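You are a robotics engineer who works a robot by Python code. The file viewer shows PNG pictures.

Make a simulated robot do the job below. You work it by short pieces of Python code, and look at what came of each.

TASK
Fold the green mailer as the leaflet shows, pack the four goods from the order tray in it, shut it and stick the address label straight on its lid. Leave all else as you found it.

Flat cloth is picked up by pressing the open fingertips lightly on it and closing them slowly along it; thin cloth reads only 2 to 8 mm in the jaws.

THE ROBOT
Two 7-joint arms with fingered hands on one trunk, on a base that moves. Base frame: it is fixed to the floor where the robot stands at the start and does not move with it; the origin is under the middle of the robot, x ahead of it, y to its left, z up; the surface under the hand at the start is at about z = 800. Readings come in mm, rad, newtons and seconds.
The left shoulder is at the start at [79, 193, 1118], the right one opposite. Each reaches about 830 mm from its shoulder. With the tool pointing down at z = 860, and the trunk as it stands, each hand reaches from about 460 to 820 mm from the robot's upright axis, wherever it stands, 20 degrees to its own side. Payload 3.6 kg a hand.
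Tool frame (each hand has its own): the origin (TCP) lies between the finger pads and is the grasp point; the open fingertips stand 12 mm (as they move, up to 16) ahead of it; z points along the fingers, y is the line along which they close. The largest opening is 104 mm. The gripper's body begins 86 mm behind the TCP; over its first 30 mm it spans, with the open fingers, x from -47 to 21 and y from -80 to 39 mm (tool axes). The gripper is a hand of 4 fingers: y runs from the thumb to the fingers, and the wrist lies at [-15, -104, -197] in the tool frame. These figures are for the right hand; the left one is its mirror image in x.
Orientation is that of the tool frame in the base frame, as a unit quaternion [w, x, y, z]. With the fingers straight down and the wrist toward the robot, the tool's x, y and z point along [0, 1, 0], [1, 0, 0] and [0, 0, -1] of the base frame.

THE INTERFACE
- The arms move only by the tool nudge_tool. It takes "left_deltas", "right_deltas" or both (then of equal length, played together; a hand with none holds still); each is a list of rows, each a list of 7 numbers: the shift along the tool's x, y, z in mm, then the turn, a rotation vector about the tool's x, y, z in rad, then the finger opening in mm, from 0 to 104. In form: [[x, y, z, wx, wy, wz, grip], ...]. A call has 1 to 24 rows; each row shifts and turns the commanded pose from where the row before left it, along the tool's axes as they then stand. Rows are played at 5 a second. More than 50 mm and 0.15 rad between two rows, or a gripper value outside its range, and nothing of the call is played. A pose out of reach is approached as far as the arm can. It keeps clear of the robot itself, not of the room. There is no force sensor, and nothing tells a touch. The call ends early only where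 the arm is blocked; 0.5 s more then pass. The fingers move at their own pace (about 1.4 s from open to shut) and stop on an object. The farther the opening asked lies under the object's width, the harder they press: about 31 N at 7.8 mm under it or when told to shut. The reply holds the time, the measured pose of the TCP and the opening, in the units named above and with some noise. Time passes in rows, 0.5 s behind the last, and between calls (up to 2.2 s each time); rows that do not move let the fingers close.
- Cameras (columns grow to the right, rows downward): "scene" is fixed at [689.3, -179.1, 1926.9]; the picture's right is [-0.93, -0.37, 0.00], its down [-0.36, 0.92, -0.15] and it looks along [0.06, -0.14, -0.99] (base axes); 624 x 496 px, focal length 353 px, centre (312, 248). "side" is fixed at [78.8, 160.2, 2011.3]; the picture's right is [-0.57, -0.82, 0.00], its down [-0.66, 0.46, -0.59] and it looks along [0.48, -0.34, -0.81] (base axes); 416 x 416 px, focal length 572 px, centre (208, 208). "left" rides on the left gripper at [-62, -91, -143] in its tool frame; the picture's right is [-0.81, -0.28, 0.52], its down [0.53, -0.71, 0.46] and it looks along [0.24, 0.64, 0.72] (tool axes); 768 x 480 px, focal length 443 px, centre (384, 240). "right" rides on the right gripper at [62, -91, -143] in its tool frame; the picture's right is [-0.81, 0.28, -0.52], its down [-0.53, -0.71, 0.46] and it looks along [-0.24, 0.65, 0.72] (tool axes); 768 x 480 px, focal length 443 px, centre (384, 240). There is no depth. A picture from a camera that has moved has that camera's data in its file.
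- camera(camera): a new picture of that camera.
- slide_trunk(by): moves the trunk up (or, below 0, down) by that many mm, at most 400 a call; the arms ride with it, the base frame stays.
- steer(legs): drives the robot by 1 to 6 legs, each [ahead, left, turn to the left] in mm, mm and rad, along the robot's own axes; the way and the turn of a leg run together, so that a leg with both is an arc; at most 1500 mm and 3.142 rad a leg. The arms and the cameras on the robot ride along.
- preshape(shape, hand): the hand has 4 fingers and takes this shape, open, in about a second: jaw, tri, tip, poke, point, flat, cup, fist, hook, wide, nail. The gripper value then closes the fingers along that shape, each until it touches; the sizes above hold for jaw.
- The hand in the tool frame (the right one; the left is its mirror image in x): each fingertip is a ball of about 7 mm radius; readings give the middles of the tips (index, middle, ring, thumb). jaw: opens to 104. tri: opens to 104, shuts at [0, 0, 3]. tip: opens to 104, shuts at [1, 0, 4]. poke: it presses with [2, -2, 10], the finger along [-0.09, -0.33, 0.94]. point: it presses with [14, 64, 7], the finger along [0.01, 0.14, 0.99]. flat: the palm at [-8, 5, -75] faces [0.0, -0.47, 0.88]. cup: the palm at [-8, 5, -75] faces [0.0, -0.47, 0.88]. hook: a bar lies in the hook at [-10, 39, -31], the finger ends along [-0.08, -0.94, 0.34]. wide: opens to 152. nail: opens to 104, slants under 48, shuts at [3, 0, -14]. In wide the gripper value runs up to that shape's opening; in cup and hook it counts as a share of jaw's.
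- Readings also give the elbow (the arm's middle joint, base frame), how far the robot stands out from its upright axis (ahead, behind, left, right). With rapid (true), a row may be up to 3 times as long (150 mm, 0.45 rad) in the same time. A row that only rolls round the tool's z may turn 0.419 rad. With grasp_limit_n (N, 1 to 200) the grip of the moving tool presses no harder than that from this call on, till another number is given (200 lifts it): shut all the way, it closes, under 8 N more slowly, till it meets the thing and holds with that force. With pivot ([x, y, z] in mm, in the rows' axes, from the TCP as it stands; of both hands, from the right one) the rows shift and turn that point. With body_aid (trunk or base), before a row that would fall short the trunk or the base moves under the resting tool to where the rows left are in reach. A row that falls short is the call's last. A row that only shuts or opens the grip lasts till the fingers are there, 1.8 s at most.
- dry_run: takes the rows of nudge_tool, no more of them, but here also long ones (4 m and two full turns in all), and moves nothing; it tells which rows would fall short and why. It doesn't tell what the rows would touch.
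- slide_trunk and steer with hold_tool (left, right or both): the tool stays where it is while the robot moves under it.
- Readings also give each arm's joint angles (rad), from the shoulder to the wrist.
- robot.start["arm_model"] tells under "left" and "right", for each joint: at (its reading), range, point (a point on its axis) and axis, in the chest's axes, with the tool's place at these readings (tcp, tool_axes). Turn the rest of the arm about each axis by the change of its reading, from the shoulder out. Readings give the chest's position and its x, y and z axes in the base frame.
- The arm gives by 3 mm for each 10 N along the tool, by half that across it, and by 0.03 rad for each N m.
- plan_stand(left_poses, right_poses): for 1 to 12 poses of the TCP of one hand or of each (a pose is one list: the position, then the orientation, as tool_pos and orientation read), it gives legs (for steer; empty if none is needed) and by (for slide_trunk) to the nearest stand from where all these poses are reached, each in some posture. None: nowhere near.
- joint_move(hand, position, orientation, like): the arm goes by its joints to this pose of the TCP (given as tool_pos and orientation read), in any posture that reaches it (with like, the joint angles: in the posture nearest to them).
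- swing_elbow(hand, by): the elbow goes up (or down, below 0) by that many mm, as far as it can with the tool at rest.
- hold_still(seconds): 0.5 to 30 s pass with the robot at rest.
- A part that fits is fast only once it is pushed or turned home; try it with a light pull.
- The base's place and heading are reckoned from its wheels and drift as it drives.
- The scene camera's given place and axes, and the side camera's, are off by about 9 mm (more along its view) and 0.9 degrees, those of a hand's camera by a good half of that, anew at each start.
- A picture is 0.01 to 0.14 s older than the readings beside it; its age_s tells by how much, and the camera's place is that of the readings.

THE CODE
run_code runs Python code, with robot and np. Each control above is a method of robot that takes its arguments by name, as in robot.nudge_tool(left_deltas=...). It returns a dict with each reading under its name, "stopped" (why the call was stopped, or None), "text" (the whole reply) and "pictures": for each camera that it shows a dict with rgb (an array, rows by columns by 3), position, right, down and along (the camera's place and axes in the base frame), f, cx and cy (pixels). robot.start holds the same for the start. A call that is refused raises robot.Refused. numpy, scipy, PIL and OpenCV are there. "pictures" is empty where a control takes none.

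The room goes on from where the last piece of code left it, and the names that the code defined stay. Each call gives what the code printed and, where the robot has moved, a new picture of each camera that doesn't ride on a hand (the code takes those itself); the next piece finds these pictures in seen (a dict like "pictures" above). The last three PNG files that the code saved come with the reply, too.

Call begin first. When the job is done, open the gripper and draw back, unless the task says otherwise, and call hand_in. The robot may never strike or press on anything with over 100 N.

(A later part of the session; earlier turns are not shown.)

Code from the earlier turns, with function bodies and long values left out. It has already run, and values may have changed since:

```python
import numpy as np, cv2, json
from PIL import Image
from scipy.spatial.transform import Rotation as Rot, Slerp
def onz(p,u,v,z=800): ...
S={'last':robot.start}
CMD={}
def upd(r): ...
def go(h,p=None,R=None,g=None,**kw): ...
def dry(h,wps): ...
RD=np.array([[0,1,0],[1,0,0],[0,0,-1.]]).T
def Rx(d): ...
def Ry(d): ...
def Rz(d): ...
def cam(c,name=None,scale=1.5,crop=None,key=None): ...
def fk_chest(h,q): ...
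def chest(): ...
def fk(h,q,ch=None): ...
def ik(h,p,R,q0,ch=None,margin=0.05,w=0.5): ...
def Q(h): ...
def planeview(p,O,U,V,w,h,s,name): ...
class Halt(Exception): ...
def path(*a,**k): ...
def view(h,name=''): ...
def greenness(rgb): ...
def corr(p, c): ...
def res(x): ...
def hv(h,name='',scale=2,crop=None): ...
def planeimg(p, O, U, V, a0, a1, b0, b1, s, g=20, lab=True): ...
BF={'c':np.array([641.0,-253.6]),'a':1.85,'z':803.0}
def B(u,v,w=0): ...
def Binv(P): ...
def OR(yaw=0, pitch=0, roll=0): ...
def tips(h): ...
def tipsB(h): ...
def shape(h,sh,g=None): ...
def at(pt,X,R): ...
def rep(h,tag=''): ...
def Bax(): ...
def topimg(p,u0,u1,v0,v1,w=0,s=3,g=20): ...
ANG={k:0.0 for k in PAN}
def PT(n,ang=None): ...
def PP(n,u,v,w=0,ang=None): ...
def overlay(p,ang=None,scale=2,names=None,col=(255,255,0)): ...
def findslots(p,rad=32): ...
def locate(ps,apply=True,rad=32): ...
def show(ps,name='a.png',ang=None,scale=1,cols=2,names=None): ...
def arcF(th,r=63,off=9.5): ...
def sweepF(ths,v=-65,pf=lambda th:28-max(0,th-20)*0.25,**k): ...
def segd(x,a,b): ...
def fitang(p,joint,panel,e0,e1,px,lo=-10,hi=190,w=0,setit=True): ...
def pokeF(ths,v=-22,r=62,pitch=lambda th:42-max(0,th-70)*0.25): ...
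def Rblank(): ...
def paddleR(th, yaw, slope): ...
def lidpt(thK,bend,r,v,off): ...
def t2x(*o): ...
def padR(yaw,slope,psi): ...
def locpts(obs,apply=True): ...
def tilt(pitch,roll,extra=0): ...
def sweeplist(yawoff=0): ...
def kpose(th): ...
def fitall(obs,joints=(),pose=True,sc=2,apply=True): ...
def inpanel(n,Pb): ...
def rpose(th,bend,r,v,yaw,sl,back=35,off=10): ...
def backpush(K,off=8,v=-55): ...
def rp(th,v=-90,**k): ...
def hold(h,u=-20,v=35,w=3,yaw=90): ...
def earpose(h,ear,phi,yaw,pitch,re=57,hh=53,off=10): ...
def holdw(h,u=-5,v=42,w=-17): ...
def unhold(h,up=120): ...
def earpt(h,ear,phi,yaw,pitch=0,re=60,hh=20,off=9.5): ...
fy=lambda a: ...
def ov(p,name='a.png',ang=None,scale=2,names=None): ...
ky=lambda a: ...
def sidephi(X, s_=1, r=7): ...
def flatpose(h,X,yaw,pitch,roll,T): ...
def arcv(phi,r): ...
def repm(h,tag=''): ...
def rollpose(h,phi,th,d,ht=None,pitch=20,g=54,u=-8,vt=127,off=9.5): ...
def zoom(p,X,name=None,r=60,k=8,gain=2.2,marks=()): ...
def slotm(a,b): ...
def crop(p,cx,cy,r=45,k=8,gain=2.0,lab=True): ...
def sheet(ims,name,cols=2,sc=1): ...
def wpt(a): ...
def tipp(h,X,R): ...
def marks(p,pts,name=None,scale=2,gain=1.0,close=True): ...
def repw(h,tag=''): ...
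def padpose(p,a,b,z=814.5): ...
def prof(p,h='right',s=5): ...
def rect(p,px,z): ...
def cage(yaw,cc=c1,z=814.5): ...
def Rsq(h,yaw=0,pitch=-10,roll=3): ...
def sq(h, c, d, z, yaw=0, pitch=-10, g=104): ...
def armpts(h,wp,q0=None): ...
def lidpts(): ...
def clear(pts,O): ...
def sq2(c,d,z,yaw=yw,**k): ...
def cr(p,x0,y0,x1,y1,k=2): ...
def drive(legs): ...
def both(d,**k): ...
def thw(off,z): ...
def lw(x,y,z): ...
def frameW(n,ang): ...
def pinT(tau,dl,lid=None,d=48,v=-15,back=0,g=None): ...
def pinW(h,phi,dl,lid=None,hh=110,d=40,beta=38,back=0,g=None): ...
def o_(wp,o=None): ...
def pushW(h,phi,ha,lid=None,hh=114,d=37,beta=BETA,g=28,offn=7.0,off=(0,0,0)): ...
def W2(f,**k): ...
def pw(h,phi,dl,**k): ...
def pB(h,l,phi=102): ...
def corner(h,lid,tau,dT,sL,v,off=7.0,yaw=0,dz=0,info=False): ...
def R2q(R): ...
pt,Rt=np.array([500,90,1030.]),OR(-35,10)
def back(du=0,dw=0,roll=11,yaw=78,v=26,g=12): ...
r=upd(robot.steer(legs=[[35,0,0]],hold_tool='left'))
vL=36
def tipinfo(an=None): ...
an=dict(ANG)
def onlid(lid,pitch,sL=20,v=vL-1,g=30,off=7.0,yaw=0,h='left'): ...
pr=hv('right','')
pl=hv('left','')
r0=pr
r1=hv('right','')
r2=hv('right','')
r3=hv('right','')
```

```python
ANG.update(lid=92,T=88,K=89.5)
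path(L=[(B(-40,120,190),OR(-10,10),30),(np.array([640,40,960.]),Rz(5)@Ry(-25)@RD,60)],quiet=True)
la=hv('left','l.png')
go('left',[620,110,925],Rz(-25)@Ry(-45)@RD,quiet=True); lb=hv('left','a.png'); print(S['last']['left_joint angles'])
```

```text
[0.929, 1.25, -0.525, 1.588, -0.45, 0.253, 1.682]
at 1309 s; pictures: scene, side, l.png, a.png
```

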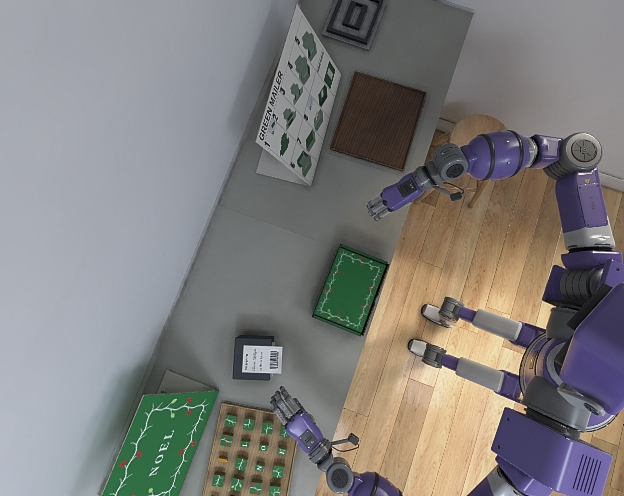

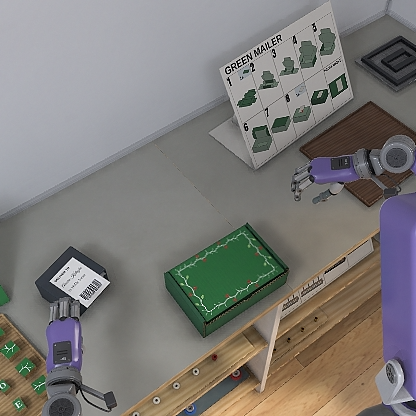

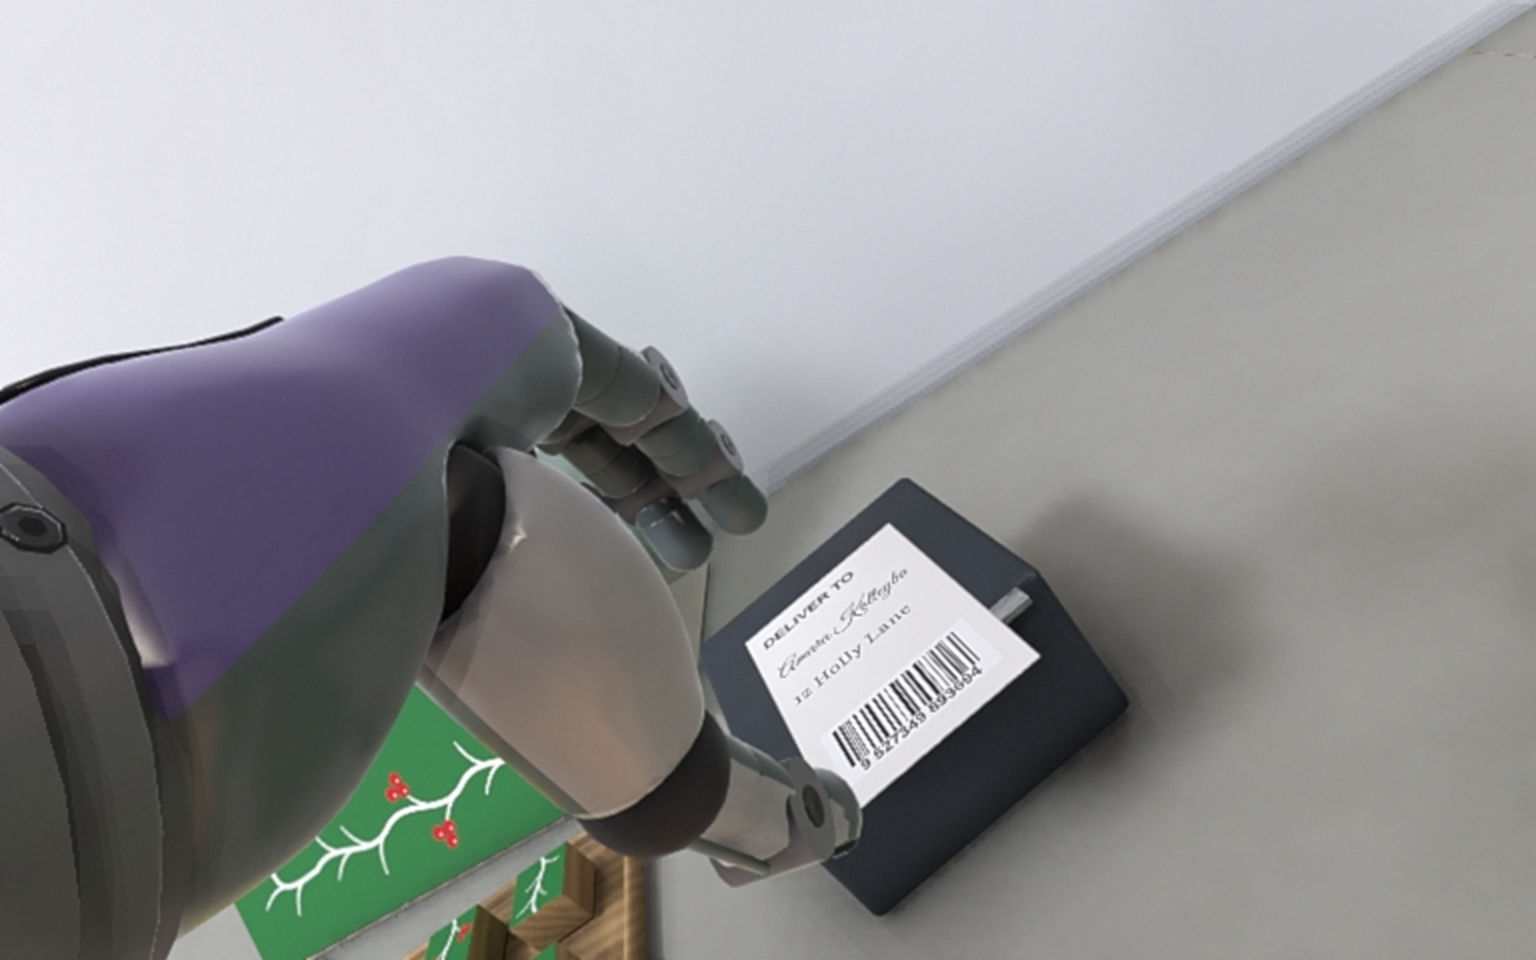

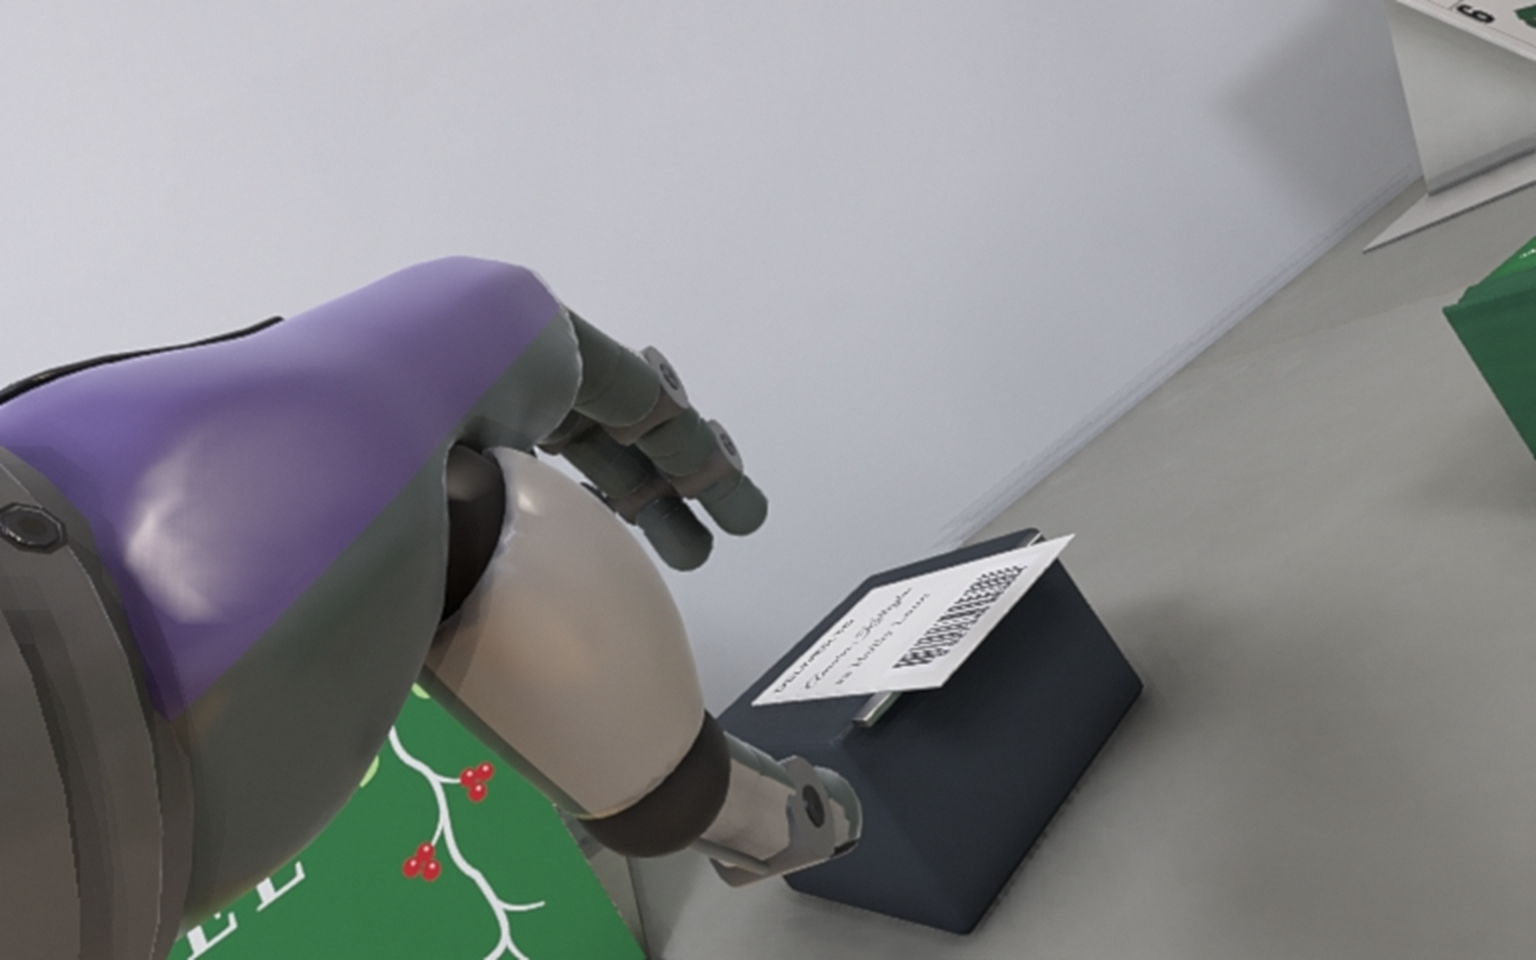

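```python
go('left',[690,130,960],Rz(-15)@Ry(-15)@RD,quiet=True); lc=hv('left','l.png'); print(S['last']['left_joint angles'])
print('BL',t2x((la,745,644),(lb,752,705)),'FR',t2x((la,1041,657),(lb,1075,534)),'footR',t2x((la,1130,708),(lb,1143,687)),'footL',t2x((la,878,915),(lb,968,935)))
print(onz(la,1130/2,708/2,800),onz(la,878/2,915/2,800),onz(lb,1143/2,687/2,800),onz(lb,968/2,935/2,800))
```

```text
[2.161, 1.068, -1.627, 1.241, -1.438, 0.665, 3.007]
BL (array([772.1, 115.3, 876.4]), np.float64(1.2)) FR (array([692.4,   4.1, 876.9]), np.float64(1.1)) footR (array([730.3,  -2.5, 803.2]), np.float64(1.1)) footL (array([691.2, 105.9, 802.4]), np.float64(2.5))
[734.095  -1.631 800.   ] [694.548 108.632 800.   ] [734.913  -5.151 800.   ] [692.68  104.861 800.   ]
at 1311 s; pictures: scene, side, l.png
```

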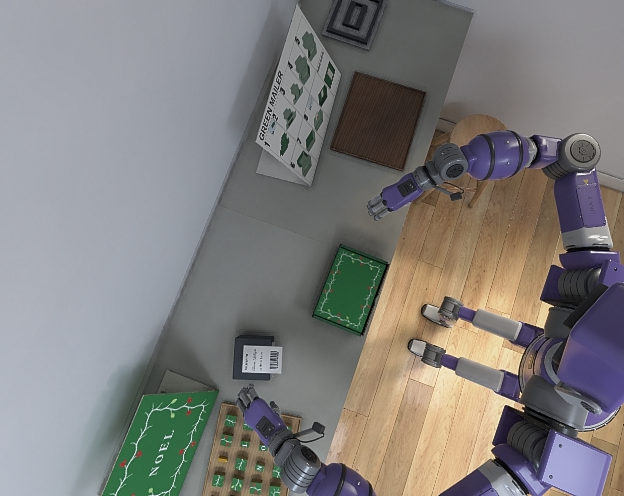

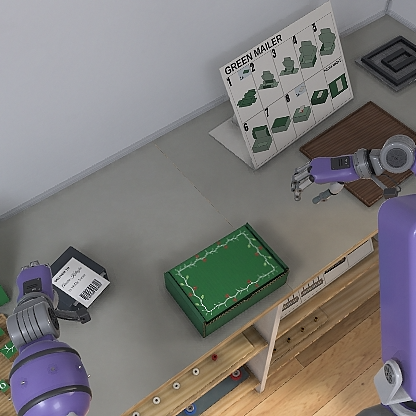

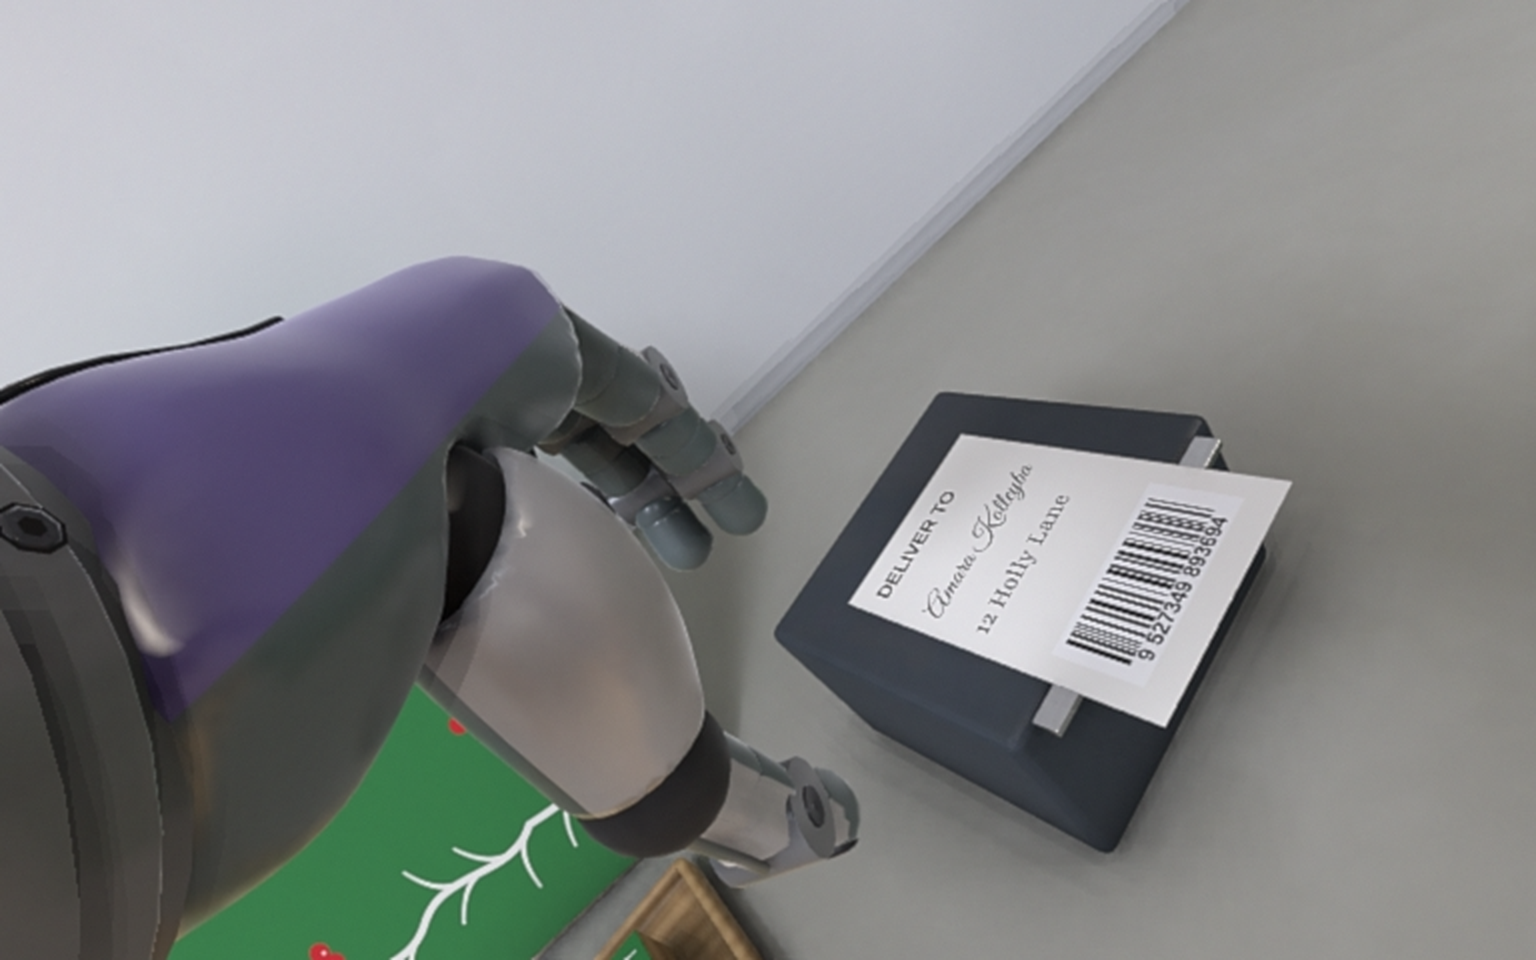

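```python
BL=t2x((la,745,644),(lb,752,705),(lc,848,603)); BR=t2x((la,889,522),(lc,961,434)); FR=t2x((la,1041,657),(lb,1075,534),(lc,1293,482)); FL=t2x((lb,941,687),(lc,1167,727))
print(BL,BR,FR,FL)
barL=t2x((lb,866,724),(lc,1058,733)); barR=t2x((la,1030,598),(lc,1223,440)); print(barL,barR)
topL=t2x((lb,838,740),(lc,1017,748)); print(topL,t2x((la,1035,570),(lc,1203,416)),t2x((la,905,478),(lc,938,392)))
C4=np.array([BL[0],BR[0],FR[0],FL[0]]); zl=C4[:,2].mean()
lc_,la_=rect(lc,[(1167,727),(848,603),(961,434),(1293,482)],zl); print(zl)
e=np.array([np.cos(np.radians(la_)),np.sin(np.radians(la_)),0]); fm=(FR[0]+FL[0])/2
print('overhang',(barL[0]-fm)@e,(barR[0]-fm)@e,'body',(topL[0]-fm)@e)
```

```text
(array([773.1, 115.5, 876.2]), np.float64(1.5)) (array([799.9,  44.7, 877.2]), np.float64(0.1)) (array([693. ,   4. , 876.7]), np.float64(1.4)) (array([667.3,  74. , 874.7]), np.float64(0.7))
(array([686.7,  94.2, 872.8]), np.float64(0.2)) (array([719.2,   1.8, 876.5]), np.float64(0.1))
(array([691.1, 104. , 872.9]), np.float64(1.6)) (array([731.4,  -2.6, 875.8]), np.float64(0.2)) (array([832.4,  35.4, 873.8]), np.float64(0.6))
c [733.8  59.6] len 114.7 76.1 ang 20.9
876.2
overhang 25.79722706284012 23.223625883689017 body 33.40164043863736
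at 1311 s; pictures: none, as the robot has not moved
```

```python
LABC=np.array([733.5,59.5,876.2]); LABA=20.8
def labpinch(c,a,pitch=65,sw=14,depth=14,side=-4,tilt=0):
    # c: label centre, a: its heading; tilt: far end down. Pinch point `depth` mm from the near edge
    M=Rz(a)@Ry(tilt); G=np.array(c)+M@np.array([-56.7+depth,side,0])
    R=Rz(a)@Ry(-pitch)@RD@Rot.from_euler('y',sw,degrees=True).as_matrix()
    return G-3.5*R[:,2]+3.5*R[:,1],R
for sw in (14,-14):
    p,R=labpinch(LABC,LABA,sw=sw); print(sw,p.round(1),'z',R[:,2].round(2),'cam',(p+R@[-62,-91,-143]).round(0),'wrist',(p+R@[15,-104,-197]).round(0))
print(Ry(10)@[1,0,0])
for sw in (14,-14):
  for q0 in ([1.5,1.0,-1.2,1.5,0.5,-0.6,1.0],[1.5,1.0,-1.2,1.5,2.0,-0.6,-0.5],[1.5,1.0,-1.2,1.5,-1.0,0.6,2.5],[1.5,1.0,-1.2,1.5,2.0,0.6,-1]):
    p,R=labpinch(LABC,LABA,sw=sw); q,e1,e2=ik('left',p,R,np.array(q0)); el=fk('left',q)[2][3]
    p2,R2=labpinch(B(0,-20,85),BF['a'],sw=sw,pitch=70); q2,f1,f2=ik('left',p2,R2,q)
    print(sw,q.round(2),el.round(0),round(e1,1),'|',q2.round(2),round(f1,1))
```

```text
14 [693.8  39.2 880.8] z [ 0.74  0.54 -0.41] cam [ 587. -103.  851.] wrist [499. -70. 869.]
-14 [693.2  40.8 880.8] z [ 0.91  0.09 -0.41] cam [536. -46. 863.] wrist [471.  23. 866.]
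[ 0.985  0.    -0.174]
14 [ 1.42  0.65 -1.34  1.45 -0.79 -1.44  1.76] [292. 112. 956.] 0.0 | [ 1.28  0.25 -1.58  1.79 -1.15 -1.79  1.44] 0.0
14 [ 1.1   0.49 -0.77  1.45  2.04  1.16 -1.59] [250.  75. 889.] 0.0 | [ 0.89  0.17 -1.15  1.79  1.68  1.38 -1.81] 0.0
14 [ 1.15  0.54 -0.88  1.45 -1.03 -1.23  1.59] [258.  87. 902.] 0.0 | [ 0.96  0.2  -1.23  1.79 -1.4  -1.47  1.35] 0.0
14 [ 1.29  0.61 -1.12  1.45  2.24  1.35 -1.46] [276. 104. 930.] 0.0 | [ 1.12  0.24 -1.41  1.79  1.86  1.64 -1.76] 0.0
-14 [ 1.31  0.88 -1.23  1.54 -1.02 -0.98  2.24] [243. 169. 968.] 0.0 | [ 1.14  0.55 -1.42  1.98 -1.24 -1.23  1.8 ] 0.0
-14 [ 1.12  0.81 -0.93  1.54  2.03  0.84 -1.  ] [223. 156. 935.] 0.0 | [ 0.94  0.5  -1.18  1.98  1.81  1.04 -1.4 ] 0.0
-14 [ 1.11  0.81 -0.93  1.54 -1.11 -0.84  2.14] [223. 156. 935.] 0.0 | [ 0.94  0.5  -1.18  1.98 -1.33 -1.04  1.74] 0.0
-14 [ 1.27  0.87 -1.17  1.54  2.1   0.95 -0.92] [239. 167. 962.] 0.0 | [ 1.1   0.54 -1.37  1.98  1.88  1.2  -1.35] 0.0
at 1311 s; pictures: none, as the robot has not moved
```

```python
go('right',[690,-800,930],Rz(-28)@Ry(-50)@RD,0+30,quiet=True); print(S['last']['right_joint angles'])
pr=hv('right','r.png')
```

```text
[1.36, 1.107, -0.932, 1.278, -0.41, -0.578, 1.754]
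at 1314 s; pictures: scene, side, r.png
```

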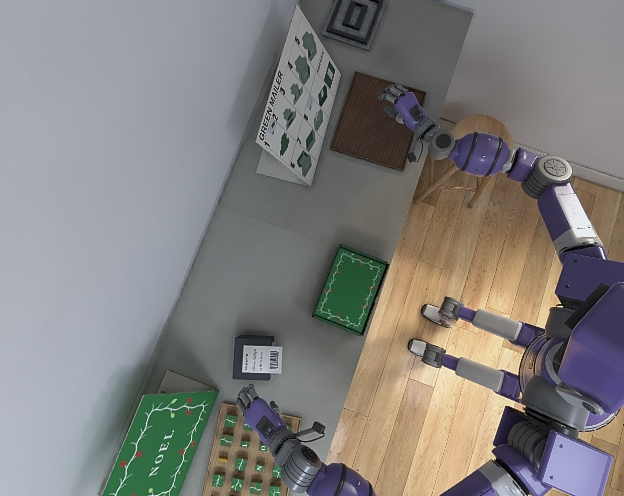

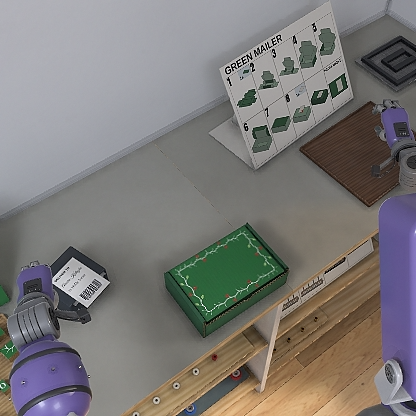

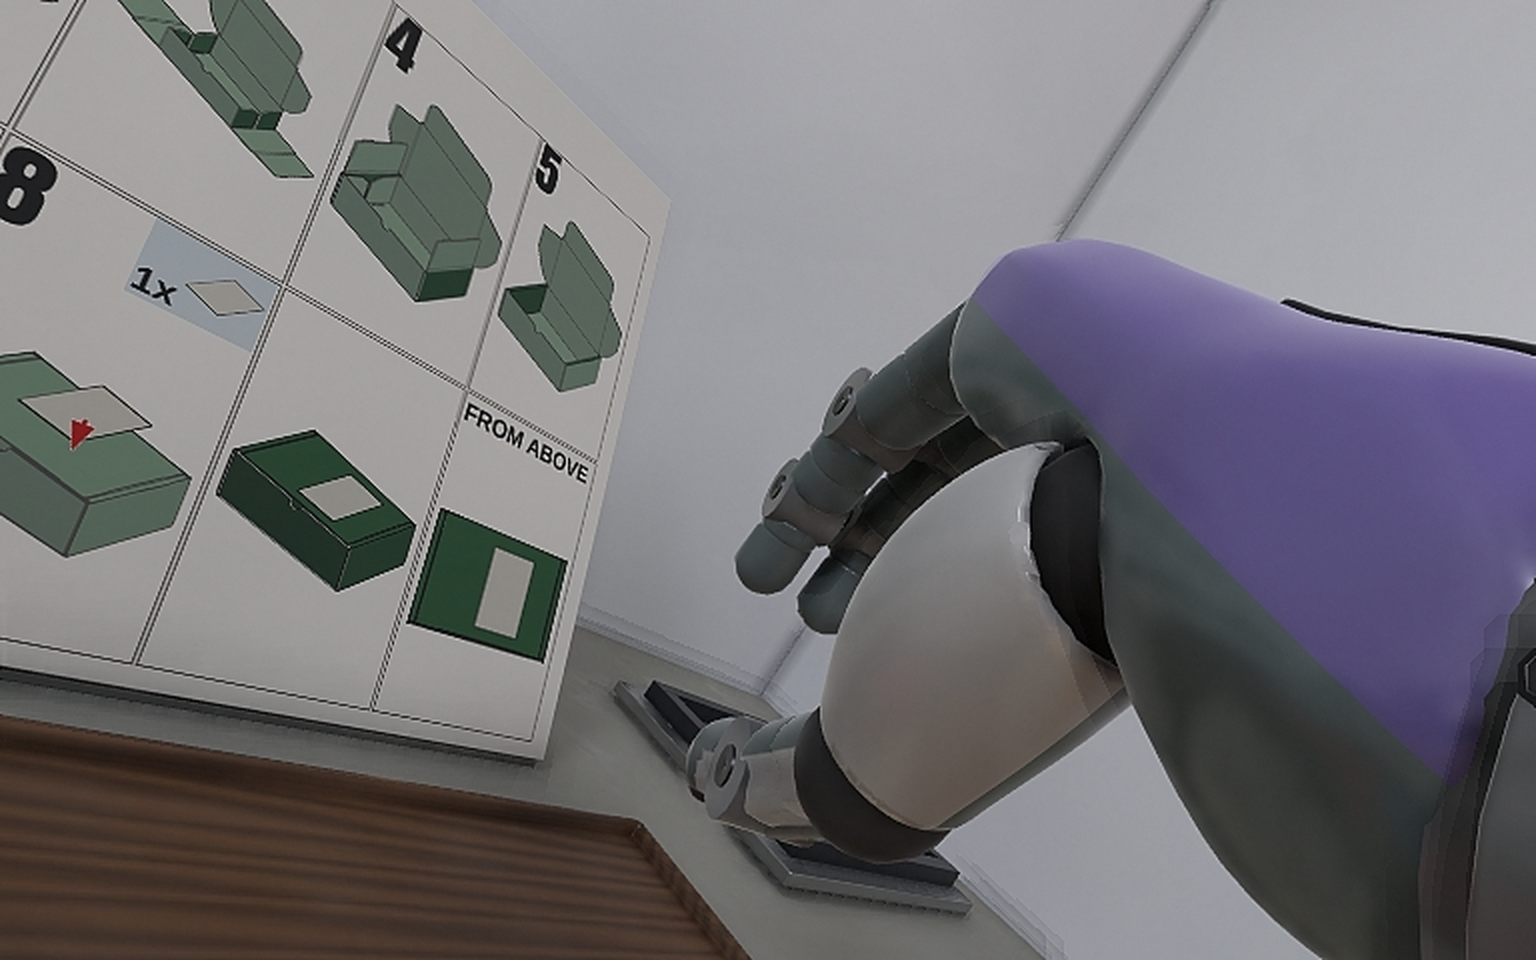

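```python
src=np.float32([[442,508],[567,561],[544,661],[408,622]]); dst=np.float32([[78,119],[78,-119],[-78,-119],[-78,119]])
H=cv2.getPerspectiveTransform(src,dst)
q=cv2.perspectiveTransform(np.float32([[[495,547],[535,563],[517,639],[474,626]]]),H)[0]; print(q.round(1),q.mean(0))
H2=cv2.getPerspectiveTransform(src/2,np.float32([[100,100],[100+238*4,100],[100+238*4,100+156*4],[100,100+156*4]]))
Image.fromarray(np.clip(cv2.warpPerspective(np.asarray(pr['rgb']).astype(np.float32),H2,(1152,824),flags=cv2.INTER_CUBIC)*1.6,0,255).astype(np.uint8)).save('a.png')
path(Rr=[(np.array([600,-620,980.]),Rz(10)@Ry(-20)@RD,30),(B(10,-215,190),OR(55,15),30)],quiet=True); print(S['last']['right_joint angles'])
pr=hv('right',''); ov(pr,'r.png',names=['F','K','lid','DL','DR','SR'])
```

```text
[[ 55.5  19.3]
 [ 55.8 -58.1]
 [-58.7 -59.3]
 [-58.8  19.2]] [ -1.553 -19.747]
[1.883, 1.042, -1.161, 1.616, 1.888, -0.977, -0.538]
at 1317 s; pictures: scene, side, a.png, r.png
```

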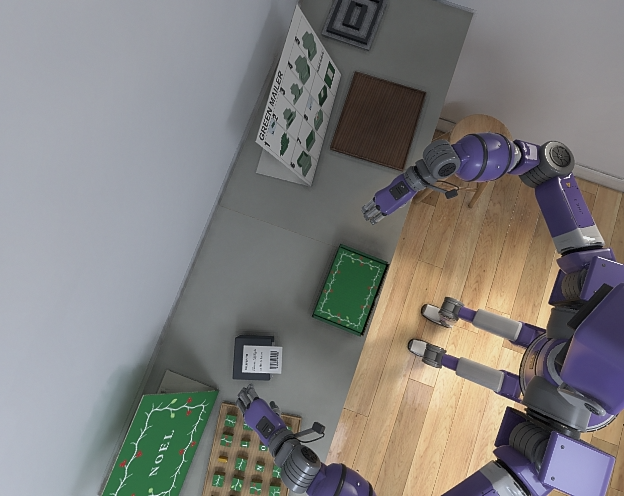

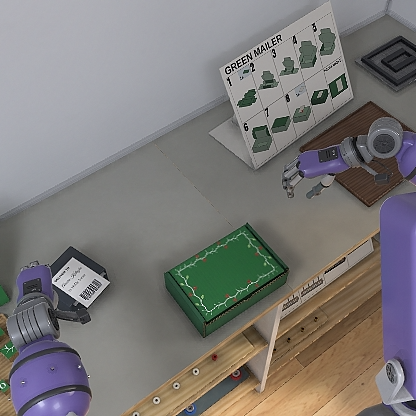

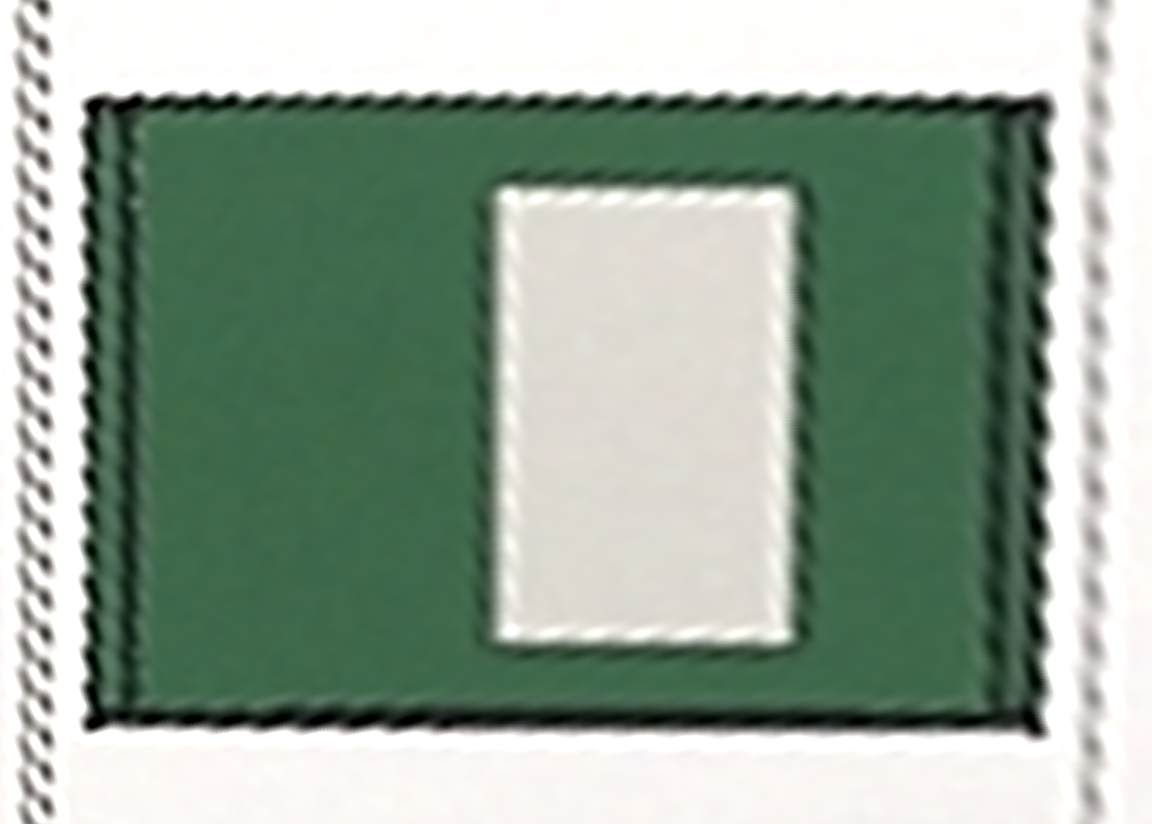

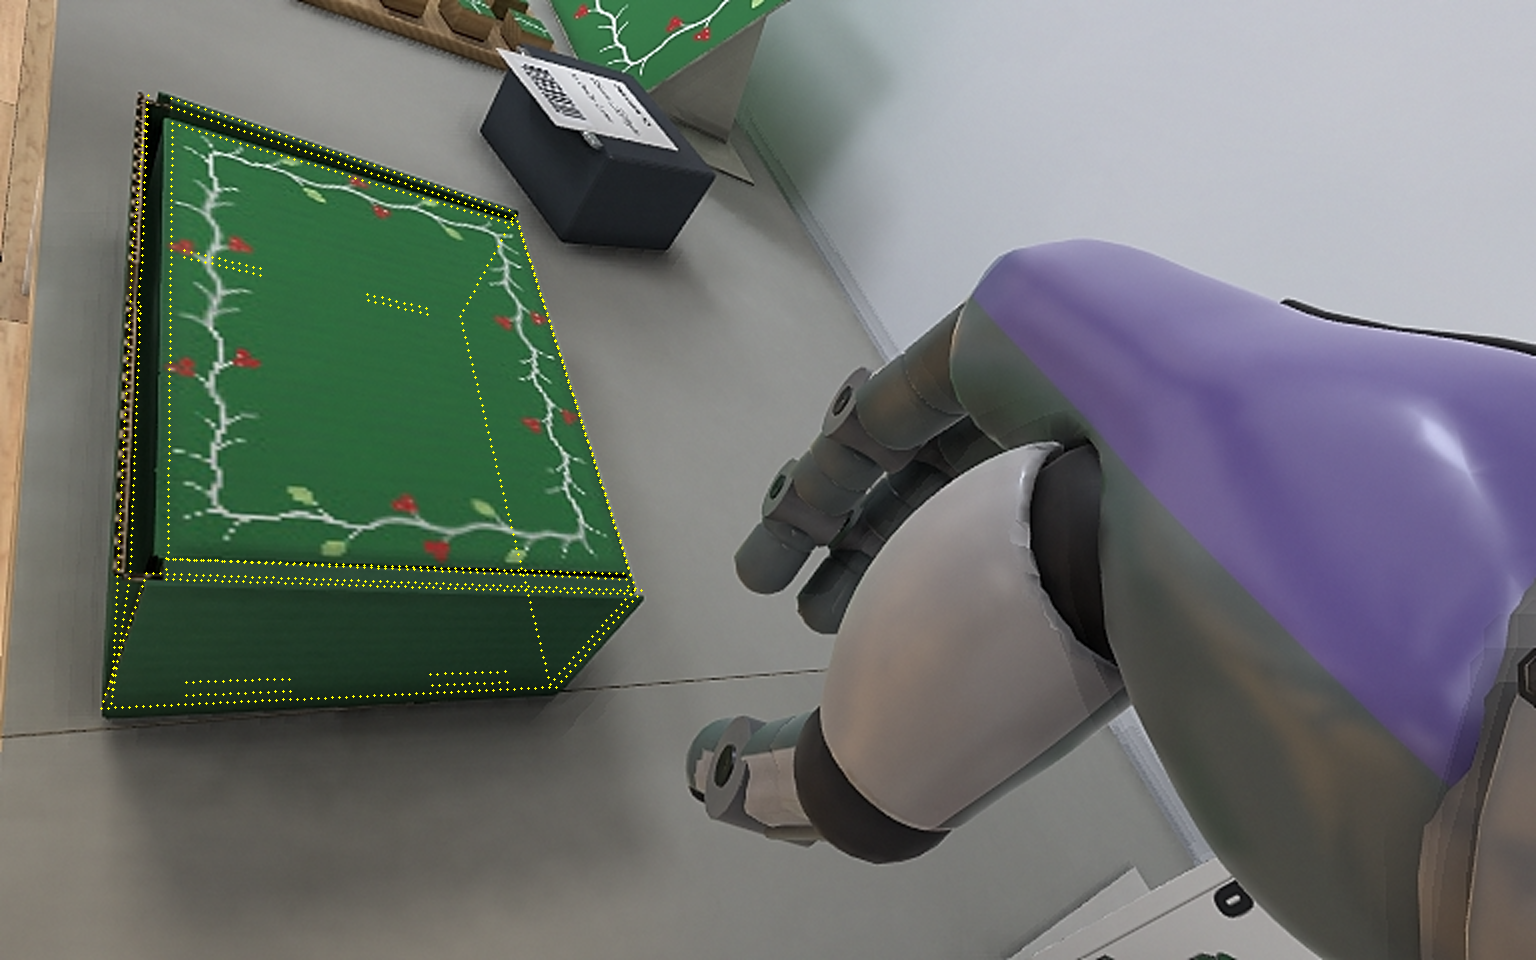

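```python
SW=-14
pP,RP=labpinch(LABC,LABA,sw=SW)
go('left',[570,110,1020],Rz(-15)@Ry(-25)@RD,30,quiet=True); print(S['last']['left_joint angles'])
pt=np.array([600,50,1000.]); q,e1,e2=ik('left',pt,RP,np.array([1.4,0.9,-1.2,1.6,-1.0,-0.9,2.1])); print(q.round(2),e1)
r=upd(robot.joint_move(hand='left',position=pt.tolist(),orientation=R2q(RP),like=q.tolist())); print(r['stopped'],r['left_joint angles']); CMD['left'][0]=pt; CMD['left'][1]=RP; rep('left')
eL=Rz(LABA)@np.array([1.,0,0])
dry('left',[(pP-55*eL+[0,0,30],RP,30),(pP-45*eL,RP,30),(pP,RP,30),(pP-40*eL+[0,0,60],RP,30)])
```

```text
left hand would fall short: row 3, 4, 5 (row 3: joint 3, 7 at its end (1 is at the shoulder); short by 29.0 mm and 0.035 rad; another posture of the arm reaches the last pose; with body_aid the robot looks for a place from which the rows are in reach)
left fingertips at the last pose, as now bent (base frame): [[603.0, 96.0, 1032.0], [608.0, 112.0, 1032.0], [610.0, 128.0, 1036.0], [539.0, 119.0, 1002.0]]
Traceback (most recent call last):
  File "code255", line 3, in <module>
    go('left',[570,110,1020],Rz(-15)@Ry(-25)@RD,30,quiet=True); print(S['last']['left_joint angles'])
    ~~^^^^^^^^^^^^^^^^^^^^^^^^^^^^^^^^^^^^^^^^^^^^^^^^^^^^^^^^
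  File "code3", line 61, in go
    return path(**{('L' if h=='left' else 'Rr'):[(p,R,g)]},**kw)
  File "code10", line 8, in path
    with contextlib.redirect_stdout(buf): return _old(*a,**k)
                                                 ~~~~^^^^^^^^
Halt: dry run falls short (chunk at row 0 of 5)
at 1317 s; pictures: scene, side
```

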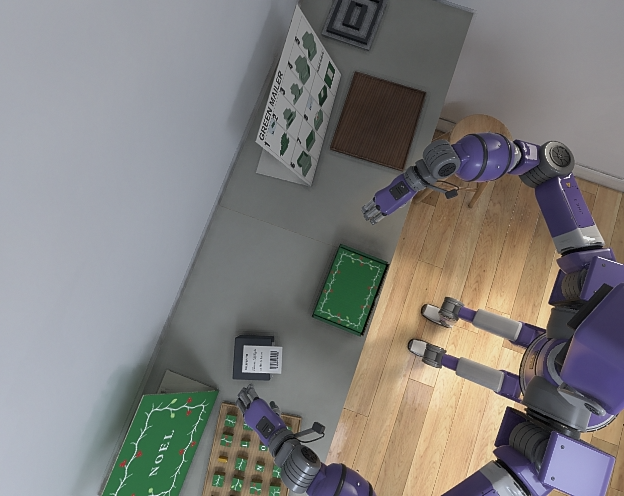

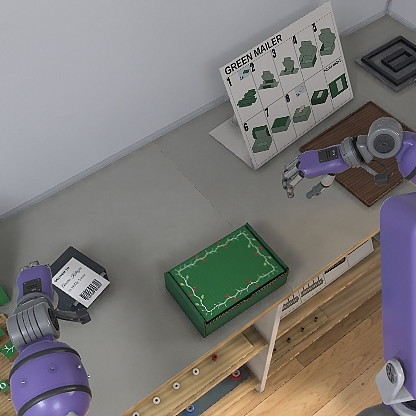

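```python
go('left',[620,120,1000],Rz(-20)@Ry(-48)@RD,30,quiet=True); print(S['last']['left_joint angles'])
pt=np.array([620,50,1000.]); q,e1,e2=ik('left',pt,RP,np.array([1.4,0.9,-1.2,1.6,-1.0,-0.9,2.1])); print(q.round(2),e1)
r=upd(robot.joint_move(hand='left',position=pt.tolist(),orientation=R2q(RP),like=q.tolist())); print(r['stopped'],r['left_joint angles']); CMD['left'][0]=pt; CMD['left'][1]=RP; rep('left')
eL=Rz(LABA)@np.array([1.,0,0])
dry('left',[(pP-55*eL+[0,0,30],RP,30),(pP-45*eL,RP,30),(pP,RP,30),(pP-40*eL+[0,0,60],RP,30)])
dry('right',[(np.array([690,-150,965.]),OR(45,28),30)])
```

```text
[1.049, 1.41, -0.597, 1.737, -0.433, 0.091, 1.84]
[ 1.36  1.2  -1.18  2.08 -0.71 -1.08  1.97] 0.0008645018793986466
None [1.499, 1.218, -1.335, 2.084, -0.702, -1.117, 2.014]
 l err [-1.1  0.1 -0.7] [-0.003  0.003  0.001] idx [ 66.2 274.5 215.1] thumb [ 45.8 273.9 174.2] w 29.6
every row is in reach
left fingertips at the last pose, as now bent (base frame): [[669.0, 24.0, 960.0], [667.0, 41.0, 959.0], [662.0, 57.0, 958.0], [649.0, 24.0, 919.0]]
every row is in reach
right fingertips at the last pose, as now bent (base frame): [[701.0, -130.0, 970.0], [713.0, -142.0, 970.0], [723.0, -154.0, 974.0], [677.0, -163.0, 950.0]]
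at 1321 s; pictures: scene, side
```

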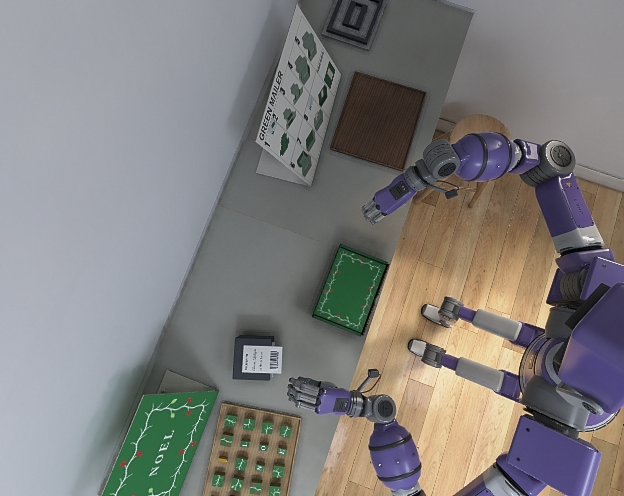

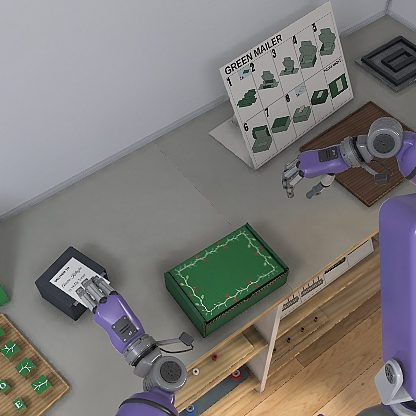

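```python
eH=RP[:,2]*[1,1,0]; eH/=np.linalg.norm(eH)
path(Rr=[(np.array([700,-170,965.]),OR(42,28),30)],quiet=True)
path(L=[(pP-50*eH+[0,0,50],RP,30)],quiet=True); path(L=[(pP-40*eH,RP,30)],mm=10,quiet=True); repw('left')
pr=hv('right','r.png'); pl=hv('left','l.png')
```

```text
l p [654.3  35.8 881. ] err [ 0.9 -1.2  0.2] [-0.002  0.002 -0.003] tips [[667.8, 33.6, 899.8], [665.8, 50.2, 898.5], [660.0, 66.6, 898.3], [647.4, 32.6, 858.9]] w 29.6
at 1326 s; pictures: scene, side, r.png, l.png
```

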